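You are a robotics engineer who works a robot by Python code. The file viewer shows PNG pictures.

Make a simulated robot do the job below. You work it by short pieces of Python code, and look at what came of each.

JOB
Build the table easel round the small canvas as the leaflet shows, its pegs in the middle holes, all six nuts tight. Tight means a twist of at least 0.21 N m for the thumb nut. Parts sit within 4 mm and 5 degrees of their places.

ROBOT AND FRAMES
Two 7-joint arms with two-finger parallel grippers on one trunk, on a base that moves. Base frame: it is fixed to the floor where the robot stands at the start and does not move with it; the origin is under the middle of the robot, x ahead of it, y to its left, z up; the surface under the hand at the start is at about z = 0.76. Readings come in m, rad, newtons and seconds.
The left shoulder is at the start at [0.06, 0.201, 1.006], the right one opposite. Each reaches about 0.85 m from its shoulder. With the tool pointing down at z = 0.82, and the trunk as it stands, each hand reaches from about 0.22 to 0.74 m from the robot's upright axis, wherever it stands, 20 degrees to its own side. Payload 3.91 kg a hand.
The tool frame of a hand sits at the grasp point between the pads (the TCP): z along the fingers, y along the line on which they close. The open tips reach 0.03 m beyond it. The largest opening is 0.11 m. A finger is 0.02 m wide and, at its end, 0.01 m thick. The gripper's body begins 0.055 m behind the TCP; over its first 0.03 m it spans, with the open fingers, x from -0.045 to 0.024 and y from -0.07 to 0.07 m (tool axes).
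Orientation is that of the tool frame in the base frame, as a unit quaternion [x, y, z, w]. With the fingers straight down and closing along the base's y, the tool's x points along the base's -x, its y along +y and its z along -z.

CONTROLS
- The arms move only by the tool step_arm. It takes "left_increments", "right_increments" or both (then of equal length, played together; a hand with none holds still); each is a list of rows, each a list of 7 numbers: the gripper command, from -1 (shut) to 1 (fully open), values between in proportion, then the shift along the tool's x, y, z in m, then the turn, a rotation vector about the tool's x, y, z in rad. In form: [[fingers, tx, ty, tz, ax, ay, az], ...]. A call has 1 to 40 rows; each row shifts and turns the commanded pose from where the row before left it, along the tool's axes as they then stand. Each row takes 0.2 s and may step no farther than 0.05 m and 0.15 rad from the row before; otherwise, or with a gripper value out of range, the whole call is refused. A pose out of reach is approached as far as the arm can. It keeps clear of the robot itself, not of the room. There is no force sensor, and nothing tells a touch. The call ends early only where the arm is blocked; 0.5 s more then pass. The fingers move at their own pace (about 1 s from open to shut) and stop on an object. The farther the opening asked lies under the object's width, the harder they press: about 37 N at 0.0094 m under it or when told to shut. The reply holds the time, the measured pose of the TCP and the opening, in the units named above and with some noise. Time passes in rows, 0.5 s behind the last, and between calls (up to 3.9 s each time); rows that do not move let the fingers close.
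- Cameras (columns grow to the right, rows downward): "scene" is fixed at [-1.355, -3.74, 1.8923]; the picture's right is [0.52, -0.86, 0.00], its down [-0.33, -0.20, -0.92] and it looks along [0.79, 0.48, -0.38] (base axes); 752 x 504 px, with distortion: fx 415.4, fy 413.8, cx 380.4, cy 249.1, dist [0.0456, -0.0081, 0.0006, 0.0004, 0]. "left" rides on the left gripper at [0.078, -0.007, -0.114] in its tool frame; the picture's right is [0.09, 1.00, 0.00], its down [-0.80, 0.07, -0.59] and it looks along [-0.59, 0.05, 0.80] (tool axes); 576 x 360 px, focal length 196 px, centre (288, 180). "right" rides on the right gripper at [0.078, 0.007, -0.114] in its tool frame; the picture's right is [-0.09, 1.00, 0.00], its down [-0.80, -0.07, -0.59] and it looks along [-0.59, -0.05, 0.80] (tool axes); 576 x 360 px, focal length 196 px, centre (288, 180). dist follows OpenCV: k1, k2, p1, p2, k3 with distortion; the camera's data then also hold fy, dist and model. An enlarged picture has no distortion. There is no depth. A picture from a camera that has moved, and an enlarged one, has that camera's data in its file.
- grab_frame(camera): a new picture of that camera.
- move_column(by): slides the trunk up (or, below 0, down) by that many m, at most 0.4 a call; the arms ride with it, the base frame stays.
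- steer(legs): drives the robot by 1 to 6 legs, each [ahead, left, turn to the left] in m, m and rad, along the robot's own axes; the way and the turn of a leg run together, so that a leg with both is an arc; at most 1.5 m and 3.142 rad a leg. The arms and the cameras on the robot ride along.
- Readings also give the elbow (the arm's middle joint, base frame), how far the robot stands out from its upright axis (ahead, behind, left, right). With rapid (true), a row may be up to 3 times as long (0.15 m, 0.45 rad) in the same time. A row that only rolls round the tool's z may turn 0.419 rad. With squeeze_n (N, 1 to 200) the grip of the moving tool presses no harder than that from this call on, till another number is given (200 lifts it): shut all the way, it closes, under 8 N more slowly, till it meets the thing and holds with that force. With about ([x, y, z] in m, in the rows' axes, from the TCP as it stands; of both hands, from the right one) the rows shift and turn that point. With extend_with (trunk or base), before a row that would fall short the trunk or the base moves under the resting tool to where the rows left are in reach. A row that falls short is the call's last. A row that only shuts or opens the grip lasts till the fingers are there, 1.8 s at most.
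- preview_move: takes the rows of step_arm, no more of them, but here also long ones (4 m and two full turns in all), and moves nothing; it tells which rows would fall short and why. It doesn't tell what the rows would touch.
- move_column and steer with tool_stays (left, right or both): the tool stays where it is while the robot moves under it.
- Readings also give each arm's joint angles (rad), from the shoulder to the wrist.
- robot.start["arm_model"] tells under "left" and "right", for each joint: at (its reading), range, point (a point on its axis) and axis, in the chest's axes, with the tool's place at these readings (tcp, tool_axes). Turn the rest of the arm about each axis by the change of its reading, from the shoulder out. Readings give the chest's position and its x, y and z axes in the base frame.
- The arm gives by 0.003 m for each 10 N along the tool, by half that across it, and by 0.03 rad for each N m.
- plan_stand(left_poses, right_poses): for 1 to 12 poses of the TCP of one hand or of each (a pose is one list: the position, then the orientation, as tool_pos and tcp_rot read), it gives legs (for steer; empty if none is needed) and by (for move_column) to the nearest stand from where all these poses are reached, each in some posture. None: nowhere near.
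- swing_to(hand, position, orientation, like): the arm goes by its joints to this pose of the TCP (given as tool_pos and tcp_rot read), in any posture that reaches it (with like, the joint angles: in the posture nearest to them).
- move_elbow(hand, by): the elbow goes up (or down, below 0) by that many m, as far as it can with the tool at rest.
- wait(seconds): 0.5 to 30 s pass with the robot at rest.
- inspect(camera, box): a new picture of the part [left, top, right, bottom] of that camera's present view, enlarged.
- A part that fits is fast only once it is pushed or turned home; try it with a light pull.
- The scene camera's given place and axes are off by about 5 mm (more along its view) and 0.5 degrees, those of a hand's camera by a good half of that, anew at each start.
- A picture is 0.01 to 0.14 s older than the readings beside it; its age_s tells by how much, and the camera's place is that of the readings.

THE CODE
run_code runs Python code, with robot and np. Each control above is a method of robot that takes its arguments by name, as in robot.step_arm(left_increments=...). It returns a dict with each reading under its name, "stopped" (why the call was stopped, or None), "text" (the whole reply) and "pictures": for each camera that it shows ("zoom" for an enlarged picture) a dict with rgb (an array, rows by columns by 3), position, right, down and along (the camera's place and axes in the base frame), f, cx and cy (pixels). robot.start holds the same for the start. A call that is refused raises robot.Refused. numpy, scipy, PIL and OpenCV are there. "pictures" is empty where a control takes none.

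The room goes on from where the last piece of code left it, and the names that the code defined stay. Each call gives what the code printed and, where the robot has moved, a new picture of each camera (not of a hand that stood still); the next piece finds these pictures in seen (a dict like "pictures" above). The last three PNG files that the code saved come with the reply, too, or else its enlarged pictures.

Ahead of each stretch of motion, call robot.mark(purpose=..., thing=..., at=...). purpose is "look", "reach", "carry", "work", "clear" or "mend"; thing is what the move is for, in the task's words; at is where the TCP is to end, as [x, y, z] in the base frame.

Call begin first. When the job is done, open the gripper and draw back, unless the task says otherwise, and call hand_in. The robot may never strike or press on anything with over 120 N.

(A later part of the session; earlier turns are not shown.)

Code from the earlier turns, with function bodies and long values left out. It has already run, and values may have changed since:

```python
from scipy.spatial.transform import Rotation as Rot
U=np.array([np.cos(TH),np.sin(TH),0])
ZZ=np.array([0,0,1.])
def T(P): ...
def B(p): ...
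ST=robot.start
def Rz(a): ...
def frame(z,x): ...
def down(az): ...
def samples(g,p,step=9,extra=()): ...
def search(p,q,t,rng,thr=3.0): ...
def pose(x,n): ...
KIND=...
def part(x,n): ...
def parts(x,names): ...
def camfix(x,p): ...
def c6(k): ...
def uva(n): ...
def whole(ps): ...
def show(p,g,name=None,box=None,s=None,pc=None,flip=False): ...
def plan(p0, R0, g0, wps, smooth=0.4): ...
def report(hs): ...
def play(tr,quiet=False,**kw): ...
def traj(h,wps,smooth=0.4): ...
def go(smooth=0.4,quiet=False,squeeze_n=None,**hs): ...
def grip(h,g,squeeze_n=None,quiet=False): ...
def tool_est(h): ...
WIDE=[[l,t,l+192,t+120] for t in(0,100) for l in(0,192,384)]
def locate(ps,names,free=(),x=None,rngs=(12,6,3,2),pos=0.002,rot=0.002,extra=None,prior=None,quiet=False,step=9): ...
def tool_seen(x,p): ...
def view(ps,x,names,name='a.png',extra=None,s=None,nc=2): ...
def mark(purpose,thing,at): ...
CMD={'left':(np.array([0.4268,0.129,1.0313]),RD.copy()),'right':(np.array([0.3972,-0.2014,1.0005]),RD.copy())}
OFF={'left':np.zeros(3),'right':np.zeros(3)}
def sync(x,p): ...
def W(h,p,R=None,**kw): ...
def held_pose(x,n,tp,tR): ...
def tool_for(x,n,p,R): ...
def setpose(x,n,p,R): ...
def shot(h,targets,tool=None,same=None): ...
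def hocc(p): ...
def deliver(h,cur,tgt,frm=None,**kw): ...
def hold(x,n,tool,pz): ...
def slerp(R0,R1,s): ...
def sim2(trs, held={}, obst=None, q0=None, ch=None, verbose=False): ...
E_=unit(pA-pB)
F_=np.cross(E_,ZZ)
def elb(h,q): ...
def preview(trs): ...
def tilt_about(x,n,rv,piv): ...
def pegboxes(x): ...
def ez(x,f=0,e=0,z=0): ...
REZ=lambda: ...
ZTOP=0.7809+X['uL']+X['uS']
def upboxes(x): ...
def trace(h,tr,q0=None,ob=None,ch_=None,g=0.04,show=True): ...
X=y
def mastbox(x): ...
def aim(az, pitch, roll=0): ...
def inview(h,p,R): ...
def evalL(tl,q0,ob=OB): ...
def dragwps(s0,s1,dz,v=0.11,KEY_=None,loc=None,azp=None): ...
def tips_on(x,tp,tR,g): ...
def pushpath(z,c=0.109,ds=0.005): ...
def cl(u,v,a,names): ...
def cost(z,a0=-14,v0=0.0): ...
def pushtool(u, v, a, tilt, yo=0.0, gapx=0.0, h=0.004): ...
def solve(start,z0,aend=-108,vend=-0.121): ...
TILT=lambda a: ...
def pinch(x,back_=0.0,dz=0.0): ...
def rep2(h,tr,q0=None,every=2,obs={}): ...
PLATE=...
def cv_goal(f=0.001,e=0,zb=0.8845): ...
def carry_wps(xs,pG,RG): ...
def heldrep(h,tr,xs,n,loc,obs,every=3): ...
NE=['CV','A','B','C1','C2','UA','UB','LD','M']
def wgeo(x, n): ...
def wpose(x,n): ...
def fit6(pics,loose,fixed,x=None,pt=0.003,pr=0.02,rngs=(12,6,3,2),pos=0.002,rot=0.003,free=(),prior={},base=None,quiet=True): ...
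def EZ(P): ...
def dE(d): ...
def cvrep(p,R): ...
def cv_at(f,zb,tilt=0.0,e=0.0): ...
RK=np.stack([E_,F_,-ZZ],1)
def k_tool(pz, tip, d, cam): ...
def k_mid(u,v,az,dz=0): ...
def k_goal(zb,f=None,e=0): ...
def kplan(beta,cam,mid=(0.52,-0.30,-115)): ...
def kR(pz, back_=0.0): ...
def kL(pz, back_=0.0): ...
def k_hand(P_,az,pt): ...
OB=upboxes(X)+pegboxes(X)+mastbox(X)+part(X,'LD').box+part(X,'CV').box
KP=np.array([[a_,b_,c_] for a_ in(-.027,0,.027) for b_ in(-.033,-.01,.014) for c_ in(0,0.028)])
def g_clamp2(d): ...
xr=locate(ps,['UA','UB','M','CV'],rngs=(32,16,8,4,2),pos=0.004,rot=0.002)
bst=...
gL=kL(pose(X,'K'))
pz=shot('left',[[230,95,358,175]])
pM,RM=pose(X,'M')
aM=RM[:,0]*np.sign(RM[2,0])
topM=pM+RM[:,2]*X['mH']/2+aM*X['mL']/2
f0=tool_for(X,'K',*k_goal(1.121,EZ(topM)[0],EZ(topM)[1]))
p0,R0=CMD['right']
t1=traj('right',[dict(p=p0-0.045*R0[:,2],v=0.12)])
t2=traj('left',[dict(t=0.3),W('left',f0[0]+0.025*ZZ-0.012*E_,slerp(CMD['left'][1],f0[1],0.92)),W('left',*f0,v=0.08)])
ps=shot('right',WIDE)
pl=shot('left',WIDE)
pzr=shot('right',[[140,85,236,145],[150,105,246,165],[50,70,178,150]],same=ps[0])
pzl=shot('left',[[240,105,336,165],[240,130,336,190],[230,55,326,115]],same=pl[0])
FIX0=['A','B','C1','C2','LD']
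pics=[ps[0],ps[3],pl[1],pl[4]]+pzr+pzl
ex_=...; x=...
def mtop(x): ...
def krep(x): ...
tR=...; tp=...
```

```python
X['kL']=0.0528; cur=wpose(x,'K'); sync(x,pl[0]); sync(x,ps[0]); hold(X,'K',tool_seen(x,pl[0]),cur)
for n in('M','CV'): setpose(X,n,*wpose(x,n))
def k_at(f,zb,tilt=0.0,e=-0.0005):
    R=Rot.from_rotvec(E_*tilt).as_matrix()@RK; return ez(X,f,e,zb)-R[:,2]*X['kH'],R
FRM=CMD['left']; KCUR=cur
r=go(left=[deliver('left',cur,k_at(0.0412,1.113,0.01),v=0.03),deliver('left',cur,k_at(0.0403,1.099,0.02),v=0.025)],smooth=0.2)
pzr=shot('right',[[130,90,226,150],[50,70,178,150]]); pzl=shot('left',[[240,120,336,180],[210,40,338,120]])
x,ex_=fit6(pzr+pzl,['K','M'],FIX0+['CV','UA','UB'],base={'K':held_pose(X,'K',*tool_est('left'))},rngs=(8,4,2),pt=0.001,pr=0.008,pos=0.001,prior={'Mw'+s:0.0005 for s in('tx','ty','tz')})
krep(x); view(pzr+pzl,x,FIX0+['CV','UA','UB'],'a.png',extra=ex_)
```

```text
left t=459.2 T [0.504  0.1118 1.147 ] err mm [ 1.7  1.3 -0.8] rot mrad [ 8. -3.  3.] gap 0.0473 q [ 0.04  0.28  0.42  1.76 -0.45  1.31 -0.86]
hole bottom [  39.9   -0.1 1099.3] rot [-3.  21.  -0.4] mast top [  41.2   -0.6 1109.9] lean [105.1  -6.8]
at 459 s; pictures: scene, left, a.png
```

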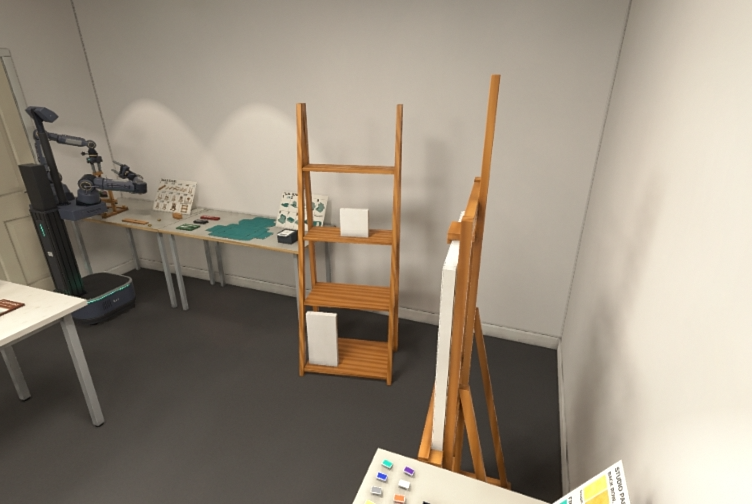

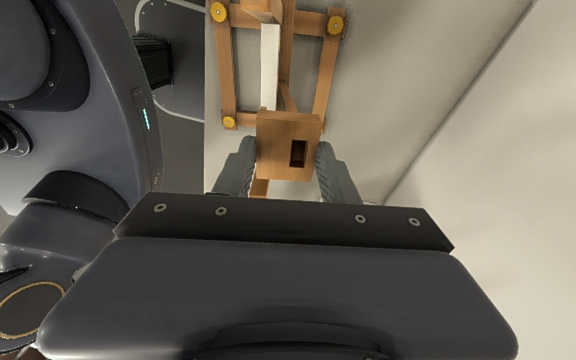

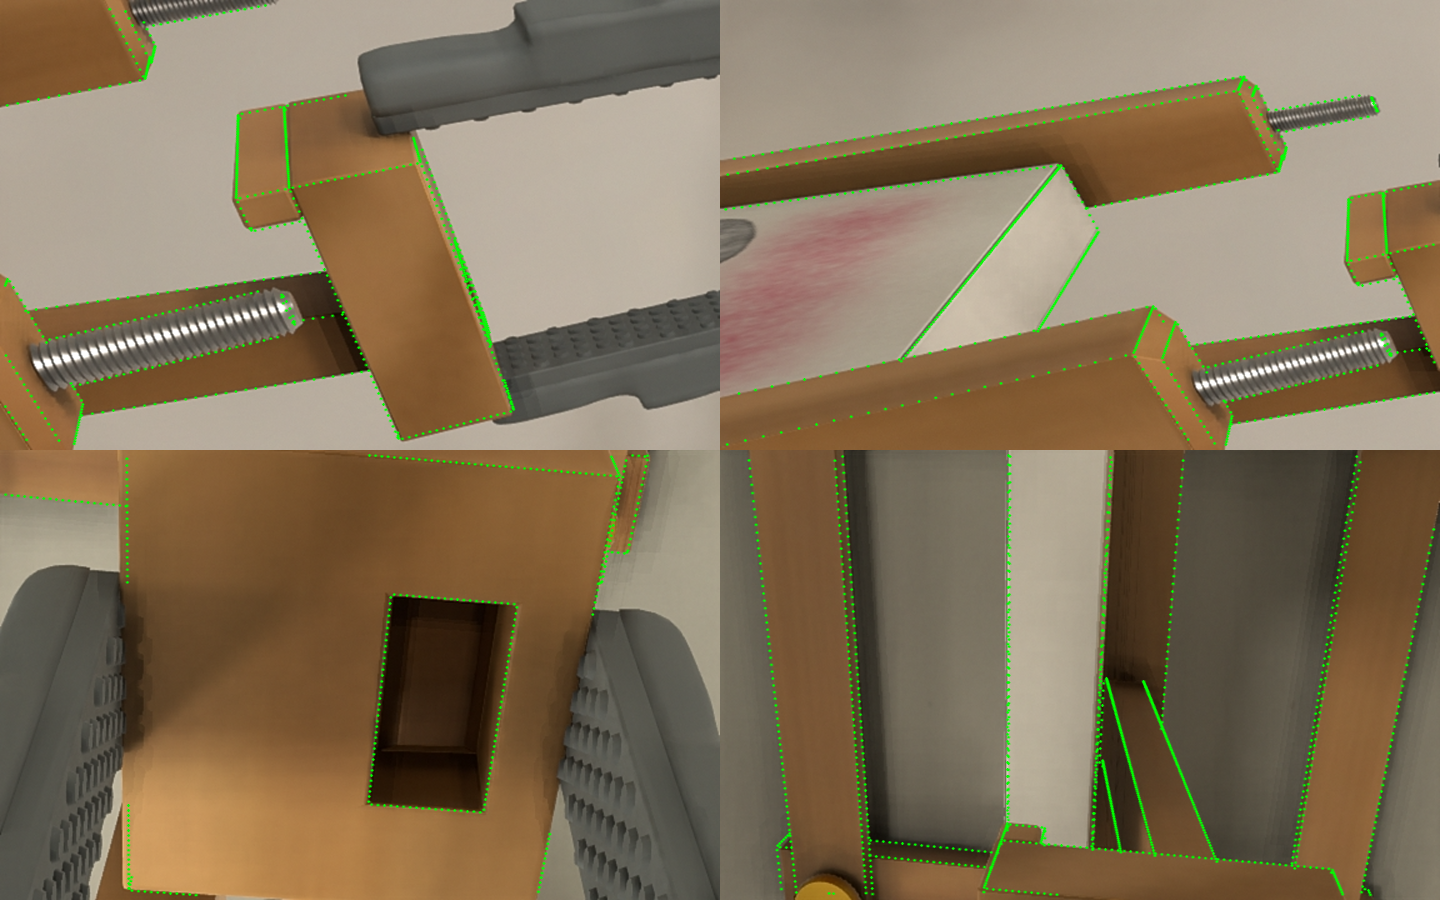

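```python
cur=wpose(x,'K'); cur=(cur[0]+0.0002*F_,cur[1])
wp=[deliver('left',cur,k_at(0.0256,1.095,0.03),v=0.04),deliver('left',cur,k_at(0.0228,1.04,0.035),v=0.06),deliver('left',cur,k_at(0.0222,1.0232,0.036),v=0.03)]
tr=traj('left',wp,0.3); trace('left',tr,ob=upboxes(X))
mark('carry','clamp',wp[-1]['p'])
r=play({'left':tr})
pzr=shot('right',[[50,80,178,160],[140,95,268,175]]); pzl=shot('left',[[240,100,352,170],[220,30,348,110]])
xm=dict(X); tilt_about(xm,'M',-0.068*E_,ez(X,0.0166,0,0.875))
x,ex_=fit6(pzr+pzl,['K','M','CV'],FIX0+['UA','UB'],base={'K':held_pose(X,'K',*tool_est('left')),'M':pose(xm,'M')},rngs=(12,8,4,2),pt=0.0012,pr=0.008,pos=0.001)
krep(x); cvrep(*wpose(x,'CV')); view(pzr+pzl,x,FIX0+['UA','UB'],'a.png',extra=ex_)
```

```text
left 11 e 0.0001 dq 0.03 wall 0.094 elbow/left@7 obst 0.058 box/3@10 q [ 0.06  0.35  0.38  1.94 -0.5   1.09 -0.8 ] q4max 1.94 |q7|max 0.87 q2min 0.26 [0.26 0.24 1.44]
left t=461.6 T [0.4876 0.1086 1.0709] err mm [ 2.2  1.5 -1. ] rot mrad [ 3.5 -2.7  5.4] gap 0.0473 q [ 0.09  0.36  0.41  1.94 -0.52  1.09 -0.78]
hole bottom [  21.3   -0.  1023.8] rot [ 3.5 42.8  2. ] mast top [  25.6   -0.7 1111.2] lean [39.  -6.4]
canvas centre F,E,z [  3.9  -1.3 956. ] rot mrad (F,E,z) [ 2.7 42.3  2.3]
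at 462 s; pictures: scene, left, a.png
```

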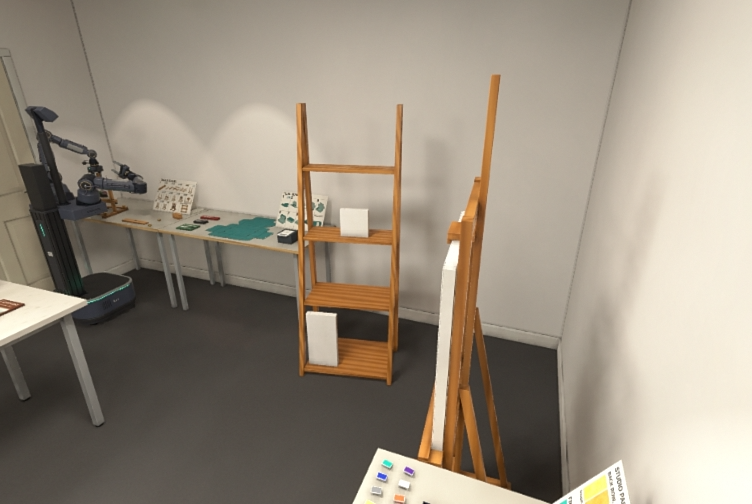

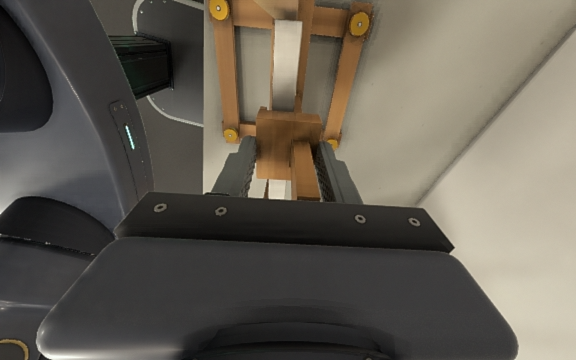

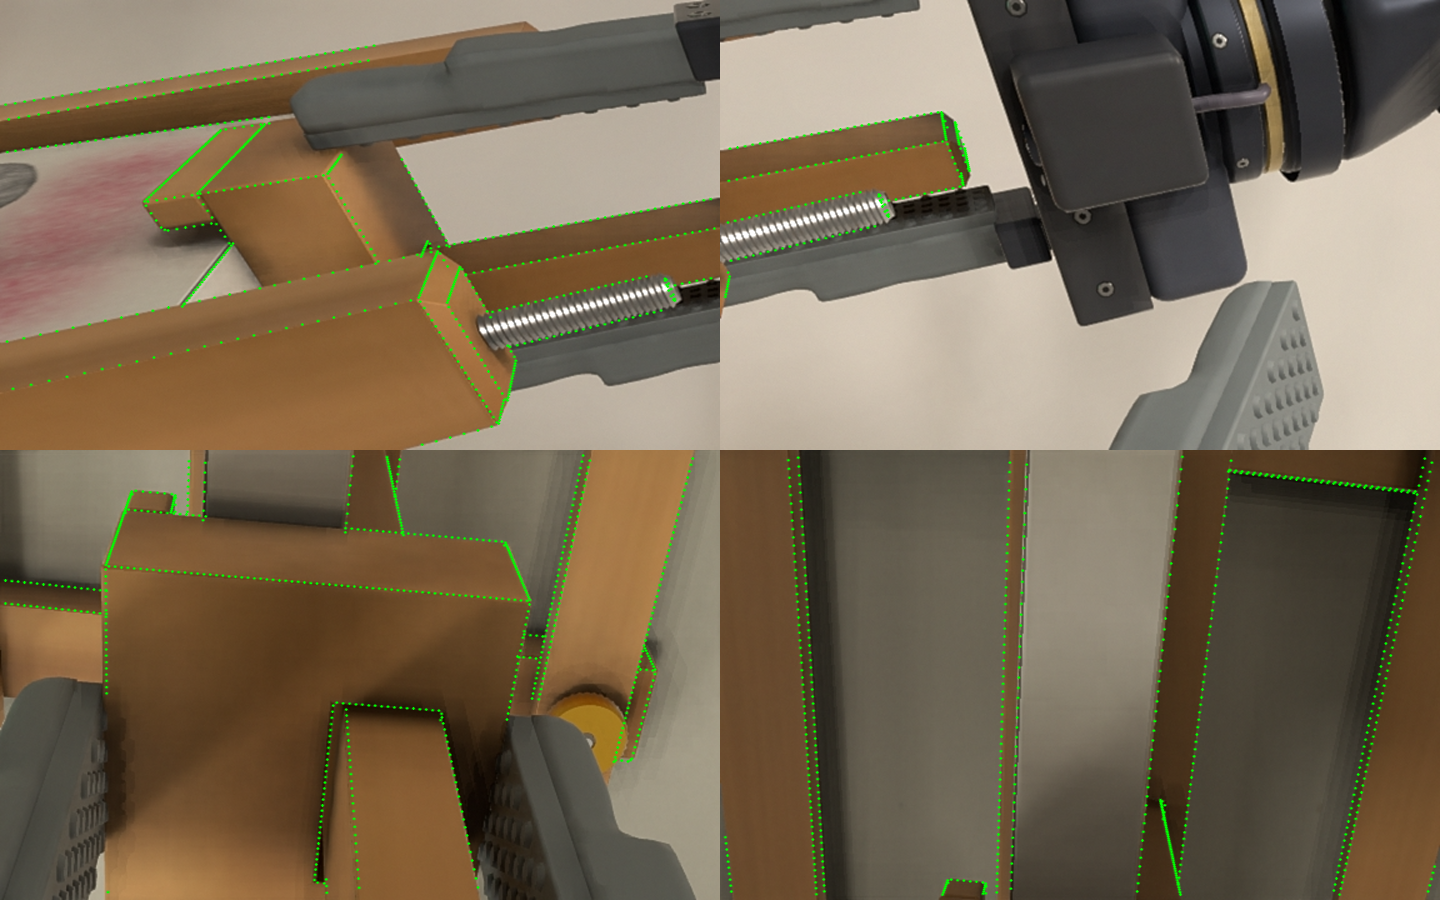

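```python
for n in('M','CV','K'): setpose(X,n,*wpose(x,n))
OB=upboxes(X)+pegboxes(X)+mastbox(X)+part(X,'LD').box+part(X,'CV').box
def tb_tool(pz,back_=0.0):
    p,R=pz; return p+R@np.array([0.02,(X['tF']+X['tB'])/2,0.003+0.031+back_]),frame(-R[:,2],R[:,0])
gT=tb_tool(pose(X,'TB')); hT=tb_tool(pose(X,'TB'),0.035)
p0,R0=CMD['left']; p0=p0-0.0015*ZZ
restL=(B([0.395,0.30,1.11]),aim(-15,32,180))
wl=[dict(p=p0+0.04*ZZ,v=0.15),dict(p=p0+0.105*ZZ+0.03*E_,R=slerp(R0,down(105),1)),W('left',B([0.445,0.24,1.185]),aim(-40,68,180),g=0.02),W('left',*restL)]
tl=plan(p0,R0,0.062,wl); print(evalL(tl,ST['left_joint angles']))
pr,Rr=CMD['right']
wr=[W('right',B([0.51,-0.19,1.13]),frame(aim(98,10)[:,2],Rz(190)@U)),W('right',B([0.42,-0.34,0.94]),frame(aim(130,75)[:,2],Rz(240)@U)),W('right',*hT,g=0.068)]
tr=traj('right',wr); Q=sim2({'left':tl,'right':tr},obst=OB); rep2('right',tr,every=3); preview({'left':tl,'right':tr})
for i in range(0,len(tl),2): print(i,T(tl[i][0]).round(3),Q[i]['left'].round(2),elb('left',Q[i]['left']).round(2))
print(inview('left',*restL))
```

```text
(16, np.float64(0.0001), np.float64(0.24), (np.float64(0.039), 'wrist/left@15'), (0.05, 'fing/6@4'), array([ 0.09, -0.42, -0.82,  2.44,  0.9 ,  0.59, -2.06]), array([0.02, 0.25, 1.43]))
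rows 22 ik 0.0001 max dq 0.24 | left wall 0.039 wrist/left@15; left leaflet 0.406 fing@0; left z 0.319 upper@10; left obst 0.014 fing/6@2; right wall 0.314 wrist/back@0; right leaflet 0.246 fore@0; right z 0.128 box@21; right obst 0.079 fing/3@0; arms 0.123 box-fing@0
  q end {'left': array([ 0.09, -0.42, -0.82,  2.44,  0.9 ,  0.59, -2.06]), 'right': array([ 1.14,  0.86,  0.65,  2.29, -1.78,  0.74, -0.57])}
0 [ 0.517 -0.105  1.173] e0.000 dq0.03 [ 0.98  1.41  1.32  1.85  0.43  0.92 -0.4 ] pl 0.211 fore/2
3 [ 0.514 -0.156  1.148] e0.000 dq0.10 [ 1.06  1.11  1.26  1.81  0.29  1.06 -0.25] pl 0.239 cam/1
6 [ 0.502 -0.207  1.111] e0.000 dq0.08 [ 1.09  0.92  1.2   1.75  0.08  1.22 -0.25] pl 0.242 cam/2
9 [ 0.476 -0.249  1.058] e0.000 dq0.09 [ 1.1   0.85  1.14  1.77 -0.19  1.31 -0.41] pl 0.210 fing/1
12 [ 0.451 -0.292  1.004] e0.000 dq0.10 [ 1.13  0.77  1.09  1.87 -0.49  1.25 -0.57] pl 0.154 fing/1
15 [ 0.426 -0.333  0.95 ] e0.000 dq0.13 [ 1.16  0.7   1.01  2.06 -0.83  1.05 -0.64] pl 0.129 fing/2
18 [ 0.399 -0.354  0.88 ] e0.000 dq0.18 [ 1.14  0.76  0.82  2.22 -1.31  0.84 -0.66] pl 0.108 hous/2
21 [ 0.38  -0.364  0.831] e0.000 dq0.07 [ 1.14  0.86  0.65  2.29 -1.78  0.74 -0.57] pl 0.085 hous/2
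every row is in reach
0 [0.485 0.107 1.078] [ 0.09  0.35  0.42  1.93 -0.51  1.1  -0.79] [0.26 0.25 1.44]
2 [0.484 0.118 1.134] [ 0.09  0.24  0.45  1.85 -0.44  1.25 -0.83] [0.23 0.25 1.45]
4 [0.475 0.153 1.177] [ 0.16  0.08  0.42  1.83 -0.34  1.29 -0.86] [0.18 0.25 1.46]
6 [0.461 0.192 1.183] [ 0.28 -0.07  0.32  1.9  -0.18  1.18 -0.91] [0.13 0.24 1.46]
8 [0.447 0.231 1.187] [ 0.37 -0.2   0.18  1.96 -0.02  1.1  -0.98] [0.1  0.22 1.46]
10 [0.431 0.257 1.168] [ 0.4  -0.31 -0.02  2.12  0.19  0.9  -1.18] [0.07 0.2  1.46]
12 [0.413 0.278 1.141] [ 0.33 -0.38 -0.32  2.3   0.49  0.7  -1.53] [0.05 0.2  1.46]
14 [0.397 0.297 1.118] [ 0.14 -0.42 -0.74  2.43  0.84  0.6  -1.98] [0.04 0.23 1.45]
{'sL': (212, 154), 'sR': (104, 148), 'mt': (163, 159), 'mt2': (178, 180), 'lip': (141, -34), 'peg': (244, -104)}
at 462 s; pictures: scene
```

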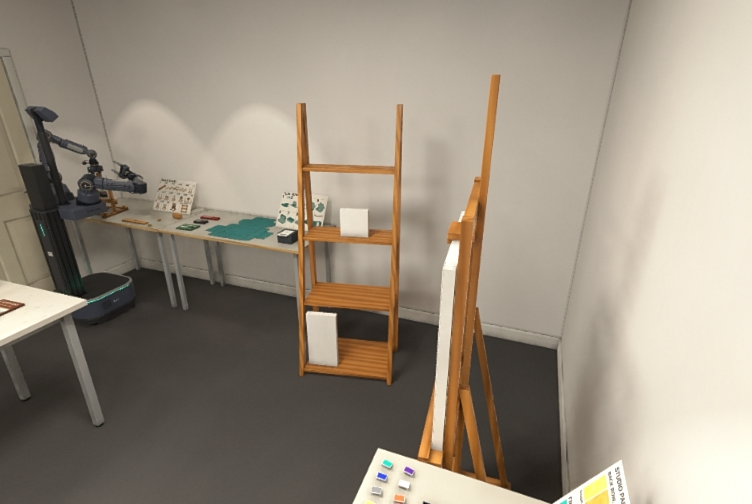

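```python
mark('work','clamp',p0)
r=go(left=[dict(p=p0,v=0.01)],smooth=0.2)
mark('clear','clamp',restL[0])
r=grip('left',0.062)
pzr=shot('right',[[50,80,178,160],[140,95,268,175]]); pzl=shot('left',[[240,100,352,170],[220,30,348,110]])
x,ex_=fit6(pzr+pzl,['K','M','CV'],FIX0+['UA','UB'],rngs=(12,8,4,2),pt=0.002,pr=0.02,pos=0.001)
krep(x); cvrep(*wpose(x,'CV')); view(pzr+pzl,x,FIX0+['UA','UB'],'a.png',extra=ex_)
```

```text
left t=462.2 T [0.4873 0.1088 1.07  ] err mm [ 1.8  1.7 -0.4] rot mrad [ 2.1 -4.1  5.4] gap 0.0473 q [ 0.09  0.36  0.41  1.94 -0.52  1.08 -0.78]
left t=463.0 T [0.4873 0.1083 1.0696] err mm [ 1.8  1.2 -0.8] rot mrad [2.1 1.6 2.6] gap 0.0622 q [ 0.09  0.36  0.41  1.94 -0.52  1.08 -0.78]
hole bottom [  21.3   -0.3 1023.6] rot [-6.6 41.7 -0.3] mast top [  26.1   -0.5 1110.9] lean [41.3 -6.2]
canvas centre F,E,z [  4.   -1.  955.2] rot mrad (F,E,z) [-12.7  45.2   0.9]
at 463 s; pictures: scene, left, a.png
```

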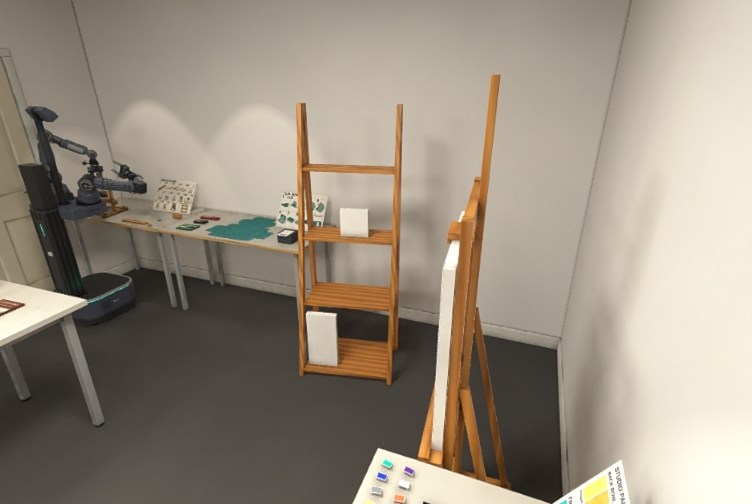

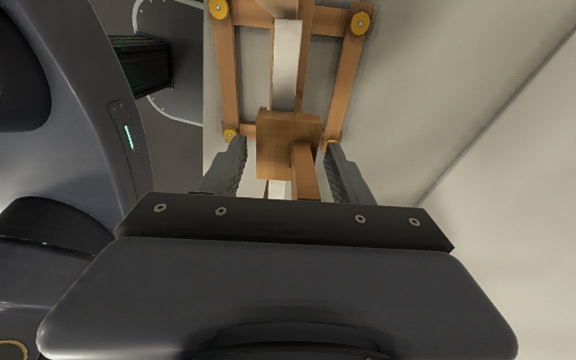

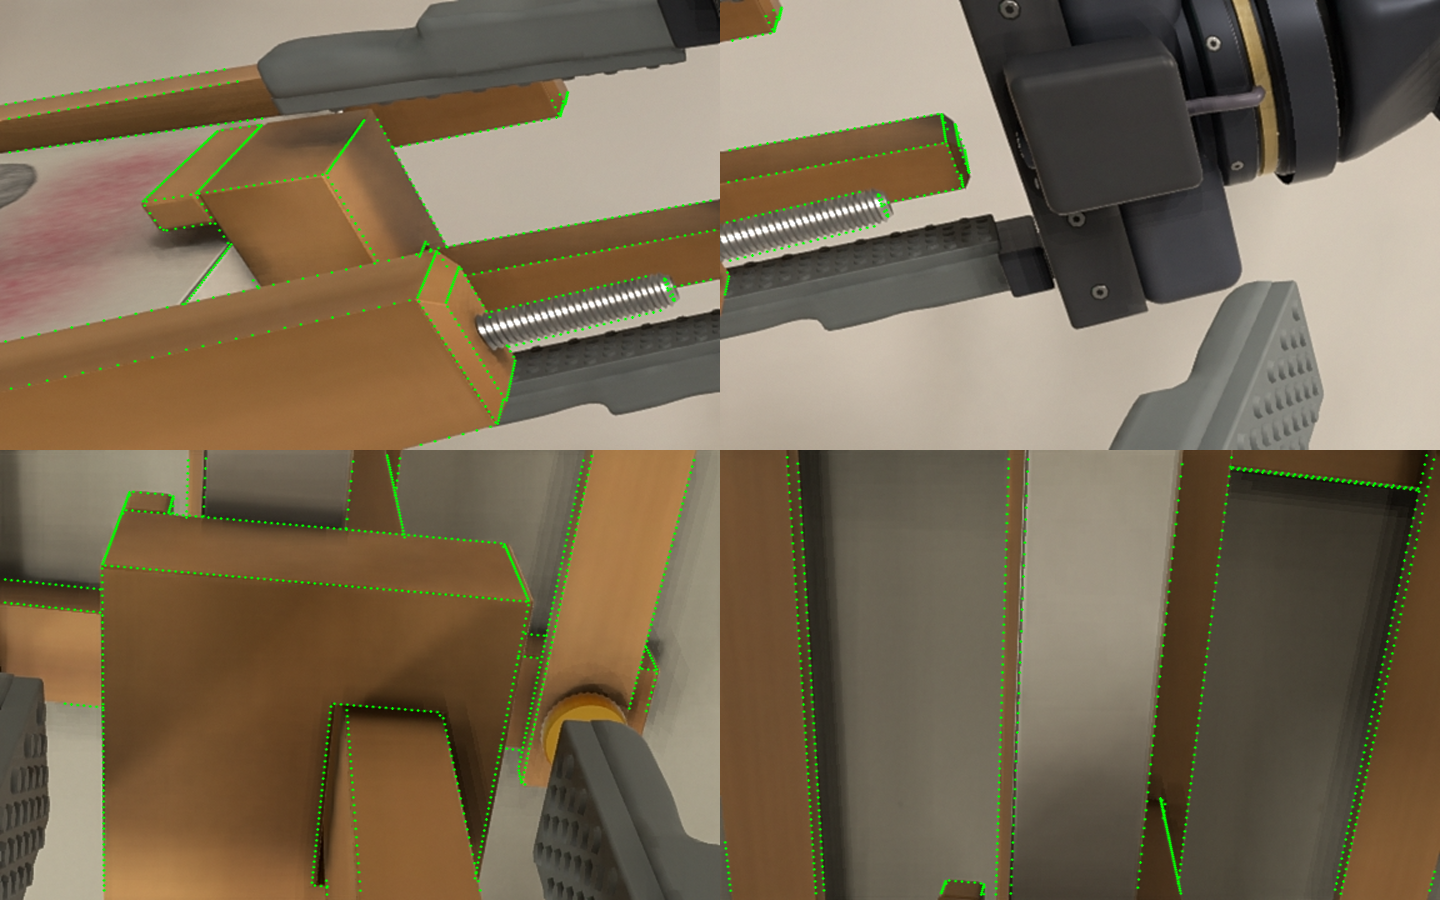

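```python
for n in('M','K'): setpose(X,n,*wpose(x,n))
setpose(X,'CV',*cv_at(0.0009,0.8856,0.044,-0.001))
tl=traj('left',wl); tr=traj('right',wr)
mark('reach','top bar',gT[0])
r=play({'left':tl,'right':tr}); print(T(ST['left_elbow']))
ps=shot('right',WIDE); pl=shot('left',WIDE)
x=locate(ps,['TB'],uva('TB'),prior={'TBu':0.001,'TBv':0.001,'TBa':0.005},rngs=(24,16,8,4,2),pos=0.004,rot=0.003)
tp,tR=tool_seen(x,ps[0]); print('seen-cmd',T(tp-CMD['right'][0])*1000,T(Rot.from_matrix(tR@CMD['right'][1].T).as_rotvec())*1000)
show(whole(ps),parts(x,['TB']),'a.png',pc=camfix(x,whole(ps)),box=[400,0,1300,660])
xl=locate(pl,['UA','UB','M','K','CV'],rngs=(32,16,8,4,2),pos=0.004,rot=0.003)
tp,tR=tool_seen(xl,pl[0]); print('seen-cmd',T(tp-CMD['left'][0])*1000)
show(whole(pl),parts(xl,['UA','UB','M','K','CV','LD']),'b.png',pc=camfix(xl,whole(pl)),box=[100,0,1000,660],flip=True)
```

```text
left t=467.9 T [0.3953 0.3014 1.1132] err mm [ 0.9  1.1 -0.7] rot mrad [4.8 0.1 2.9] gap 0.02 q [ 0.06 -0.45 -0.83  2.44  0.85  0.57 -2.01]
right t=467.9 T [ 0.3785 -0.3634  0.8321] err mm [-1.9  0.7  1. ] rot mrad [-2.3  5.8  2. ] gap 0.0687 q [ 1.14  0.86  0.67  2.3  -1.77  0.75 -0.58]
[0.0081 0.2478 1.4222]
fit n=159 med|r|=0.12 in1px=0.99 s283rx=0.0006(0.0014) s283ry=0.0001(0.0015) s283rz=0.0000(0.0013) s283tx=-0.0006(0.0006) s283ty=0.0005(0.0005) s283tz=0.0026(0.0002) TBu=0.3719(0.0005) TBv=-0.3434(0.0005) TBa=-1.5717(0.0014)
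seen-cmd [-2.0177  1.415   0.5605] [-1.6905  5.7913  2.0737]
fit n=649 med|r|=0.53 in1px=0.79 s284rx=0.0002(0.0004) s284ry=-0.0006(0.0007) s284rz=0.0018(0.0007) s284tx=-0.0019(0.0003) s284ty=-0.0010(0.0001) s284tz=0.0014(0.0002)
seen-cmd [-1.4411 -0.7224 -2.3872]
at 468 s; pictures: scene, right, left, a.png, b.png
```

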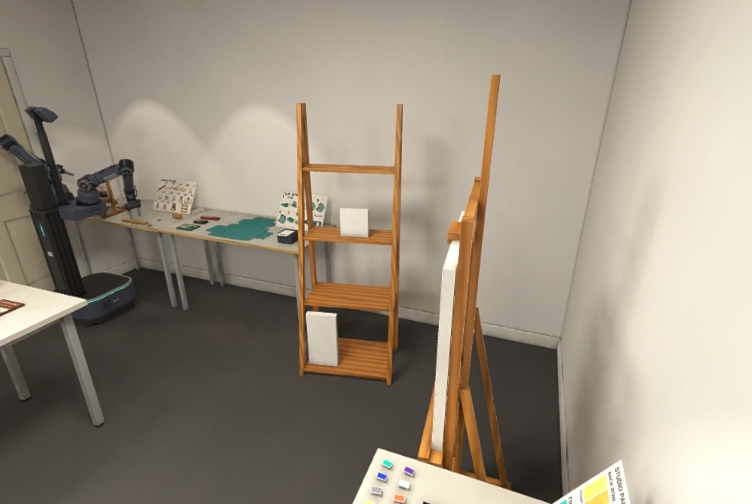

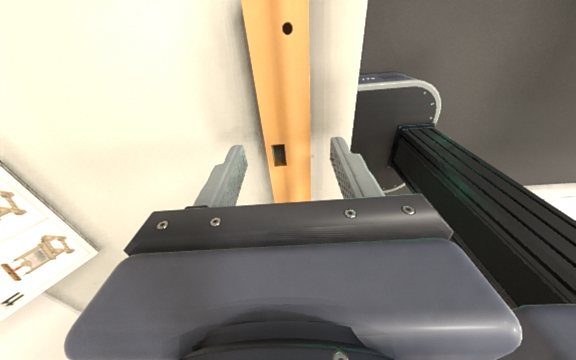

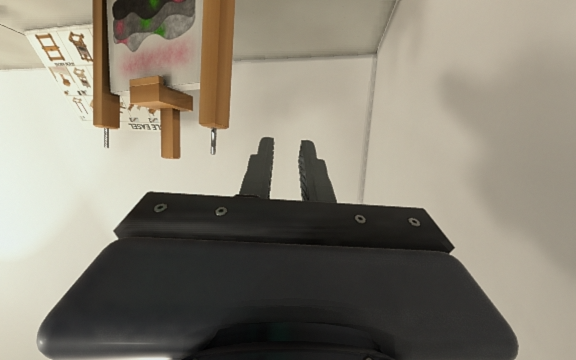

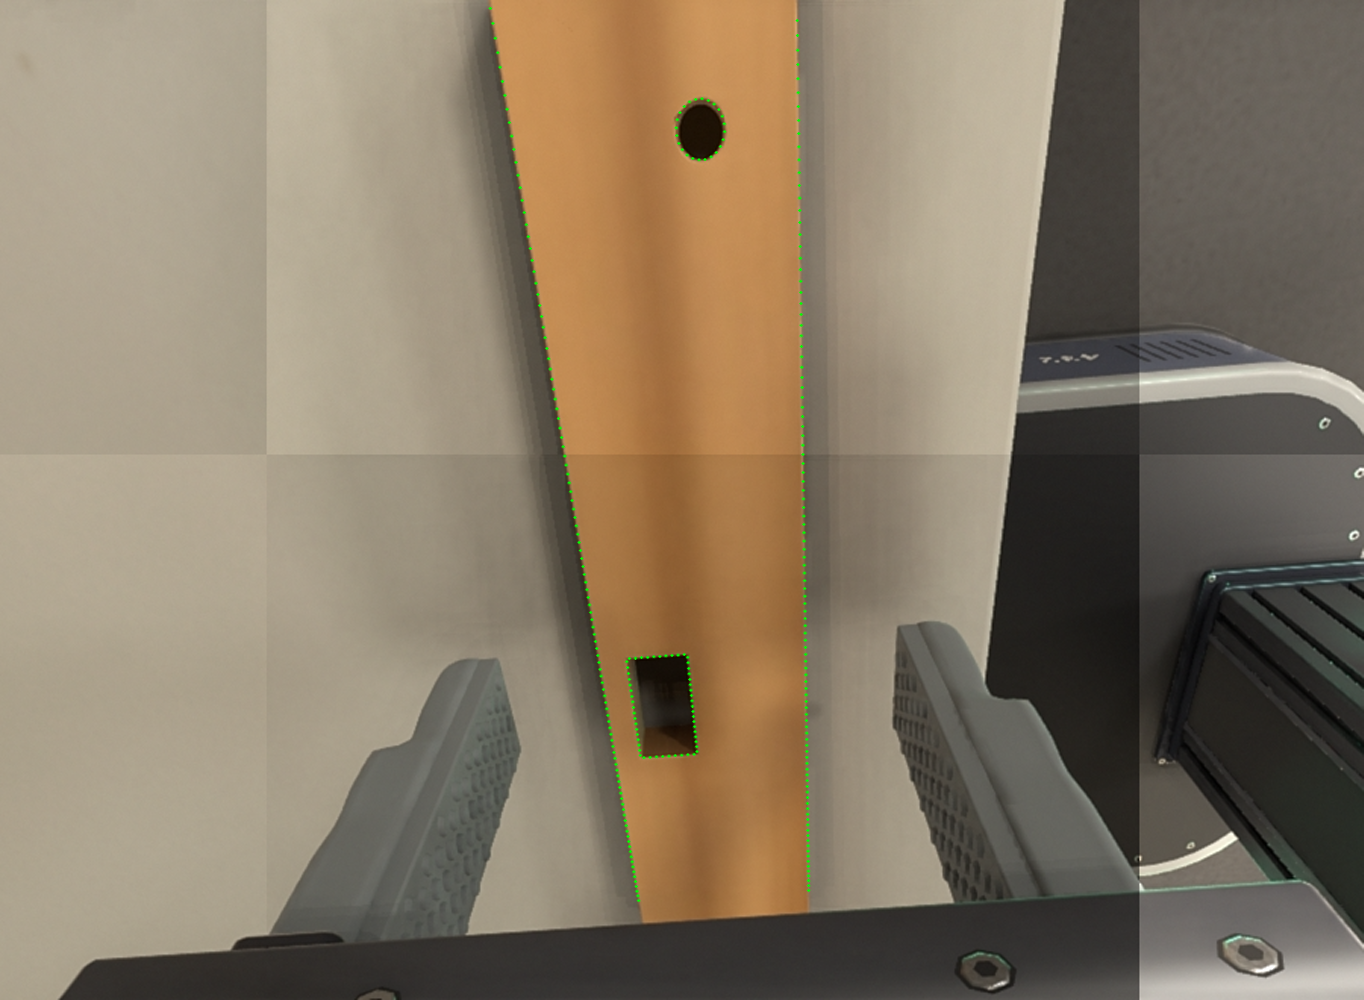

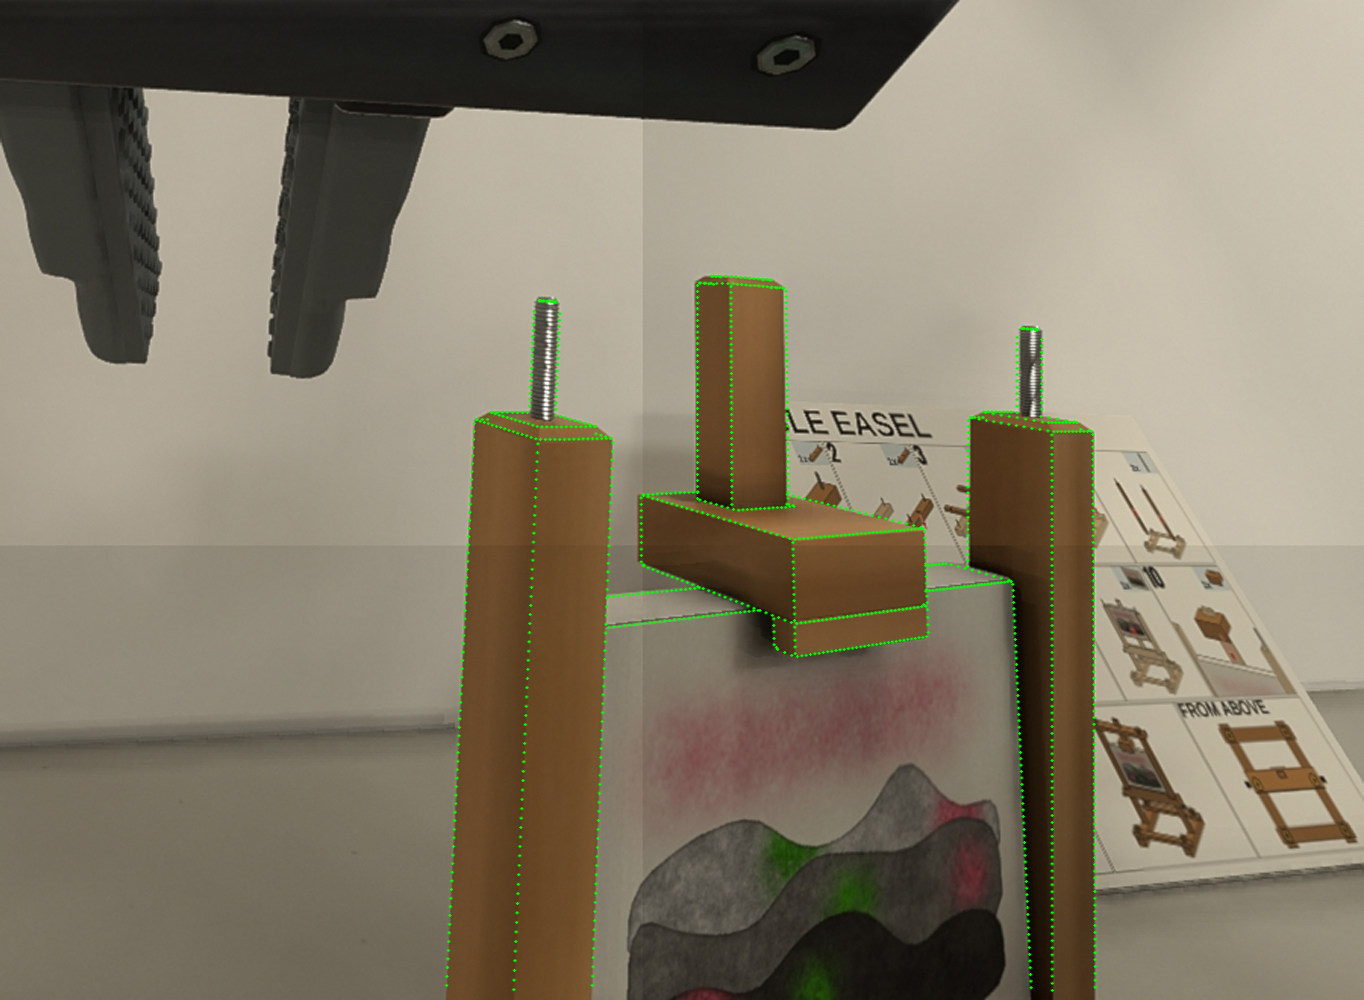

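```python
sync(x,ps[0]); sync(xl,pl[0]); X.update({k:x[k] for k in uva('TB')})
gT=tb_tool(pose(X,'TB')); mark('reach','top bar',gT[0])
r=go(right=[W('right',gT[0]+0.018*ZZ,gT[1],v=0.1),W('right',*gT,v=0.08,g=0.056)],quiet=True)
r=grip('right',0.033)
ps=shot('right',[[192,0,384,120],[192,100,384,220]])
x=locate(ps,['TB'],uva('TB'),prior={'TBu':0.001,'TBv':0.001,'TBa':0.005},rngs=(12,8,4,2),pos=0.002,rot=0.003)
tp,tR=tool_seen(x,ps[0]); print('seen-cmd',T(tp-CMD['right'][0])*1000); sync(x,ps[0])
hold(X,'TB',(tp,tR),pose(x,'TB')); print(held_pose(X,'TB',np.zeros(3),np.eye(3)))
view(ps,x,['TB'],'a.png')
def tb_at(f,zb,e=0.0,tilt=0.0): return ez(X,f,e,zb),Rot.from_rotvec(E_*tilt).as_matrix()@REZ()
OB=upboxes(X)+pegboxes(X)+mastbox(X)+part(X,'LD').box+part(X,'CV').box+part(X,'K').box
TBP=np.array([[a_,b_,c_] for a_ in np.linspace(-.1215,.1215,25) for b_ in(-.015,0,.015,.029) for c_ in(0,0.0134)])
f0=tool_for(X,'TB',*tb_at(0.0096,1.120)); p0,R0=CMD['right']
wp=[dict(p=p0+0.06*ZZ+0.01*U,v=0.18),W('right',B([0.45,-0.27,1.06]),slerp(R0,f0[1],0.6)),W('right',f0[0]-0.27*E_+0.02*ZZ,f0[1]),W('right',f0[0]+0.015*ZZ-0.015*E_),W('right',*f0,v=0.08)]
tr=traj('right',wp); Q=sim2({'right':tr},held={'right':('TB',TBP,0.0)},obst=OB); heldrep('right',tr,X,'TB',TBP,dict(ob=OB,pl=PLATE)); preview({'right':tr})
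```

```text
right t=470.8 T [ 0.3812 -0.3641  0.7951] err mm [0.3 0.7 1.7] rot mrad [2.1 1.2 1.4] gap 0.0435 q [ 1.14  0.99  0.61  2.24 -1.91  0.78 -0.51]
fit n=132 med|r|=0.11 in1px=0.98 s285rx=0.0003(0.0013) s285ry=0.0001(0.0015) s285rz=-0.0005(0.0013) s285tx=-0.0001(0.0005) s285ty=-0.0001(0.0005) s285tz=0.0008(0.0001) TBu=0.3720(0.0004) TBv=-0.3434(0.0004) TBa=-1.5701(0.0014)
seen-cmd [-2.0834  1.3422  1.4031]
(array([-0.0199,  0.007 ,  0.0349]), array([[ 1.    , -0.0028, -0.0041],
       [-0.0028, -1.    , -0.0046],
       [-0.0041,  0.0046, -1.    ]]))
rows 22 ik 0.0002 max dq 0.17 | right held-own 0.077 held-box@8; right held z 0.009 @0; right wall 0.205 held/left@21; right leaflet 0.276 hous@0; right z 0.100 box@0; right obst 0.011 held/6@21; left wall 0.040 wrist/left@0; left leaflet 0.613 fing@0; left z 0.317 upper@0; left obst 0.074 fing/0@0; arms 0.058 fing-held@21
  q end {'right': array([-0.37,  1.  ,  0.97,  1.25, -0.89,  1.62, -0.4 ]), 'left': array([ 0.05, -0.45, -0.83,  2.44,  0.85,  0.57, -2.01])}
{'ob': (0.011, 21), 'pl': (0.113, 3)}
every row is in reach
at 471 s; pictures: scene, right, a.png
```

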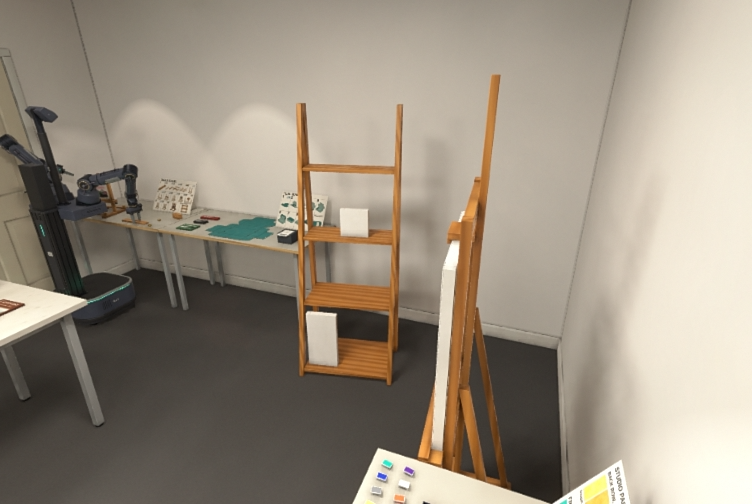

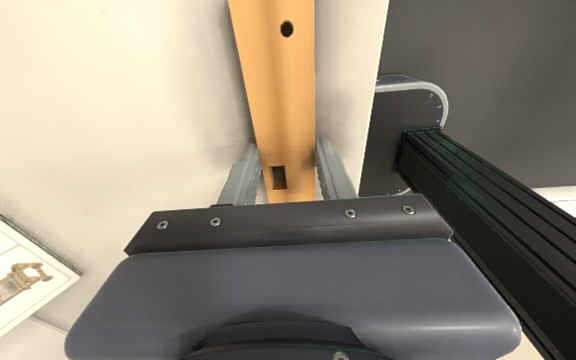

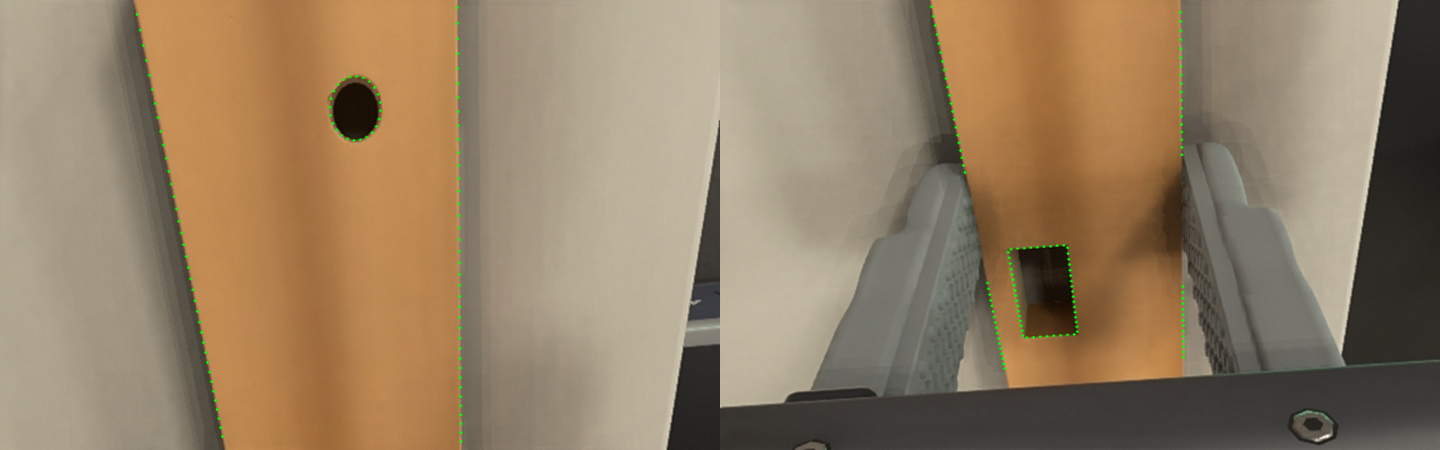

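```python
mark('carry','top bar',tool_for(X,'TB',*tb_at(0,1.0734))[0])
r=play({'right':tr})
def g_top2(d):
    g=_gT(d)
    for sg in(1,-1): g.circle([sg*d['S'],0,0],ZZ,d['hole']/2,12)
    return g.rect((-d['mhL']/2,d['mhL']/2),(d['mO']-d['mhW']/2,d['mO']+d['mhW']/2),0)
_gT=KIND['TB'] if '_gT' not in globals() else _gT; KIND['TB']=g_top2
def top_shots():
    ps=shot('right',WIDE[1:2]+WIDE[4:5]+[[240,0,336,60],[240,145,336,205]])
    pl=shot('left',[[60,60,252,180],[170,110,266,170],[120,120,216,180],[65,110,161,170]])
    return ps,pl
def stud_tip(x,n): 
    p,R=wpose(x,n); return p+R[:,0]*(ZTOP-0.7809)
def tbrep(x):
    p,R=wpose(x,'TB'); t,a=mtop(x); f=lambda P:(EZ(P)*1000).round(1)
    print('bar rot',(dE(Rot.from_matrix(R@REZ().T).as_rotvec())*1000).round(1))
    print('L hole',f(p-R[:,0]*X['S']),'stud',f(stud_tip(x,'UA')));print('R hole',f(p+R[:,0]*X['S']),'stud',f(stud_tip(x,'UB')));print('M hole',f(p+R[:,1]*X['mO']),'mast',f(t),(dE(a)*1000).round(1)[:2])
PRI={n+'w'+s:0.0002 for n in('UA','UB') for s in('tx','ty','tz')}
def top_fit(ps,pl,rngs=(16,8,4,2),base={},pt=0.002):
    return fit6(ps+pl,['TB','M','K','CV','UA','UB'],FIX0,base={'TB':held_pose(X,'TB',*tool_est('right')),**base},rngs=rngs,pt=pt,pr=0.008,prior=PRI)
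ps,pl=top_shots(); x,ex_=top_fit(ps,pl); tbrep(x)
for h,p in(('right',ps[0]),('left',pl[0])):
    tp,tR=tool_seen(x,p); print(h,'seen-cmd',T(tp-CMD[h][0])*1000)
view(ps,x,FIX0,'a.png',extra=ex_); view(pl,x,FIX0,'b.png',extra=ex_)
```

```text
right t=475.7 T [0.4934 0.09   1.1536] err mm [0.2 3.4 0.2] rot mrad [-6.7  3.7  3.4] gap 0.0435 q [-0.38  1.    0.97  1.25 -0.9   1.62 -0.4 ]
bar rot [-6.7  1.9  4.3]
L hole [  10.2  100.7 1116.4] stud [   1.1   98.5 1101.4]
R hole [  11.1  -98.6 1117.7] stud [   0.8 -100.1 1101.4]
M hole [  27.1    1.1 1117. ] mast [  25.7    1.  1110.9] [43.4 -0.9]
right seen-cmd [-1.1984  2.8045 -1.4373]
left seen-cmd [-0.0377  0.9632 -2.9638]
at 476 s; pictures: scene, right, a.png, b.png
```

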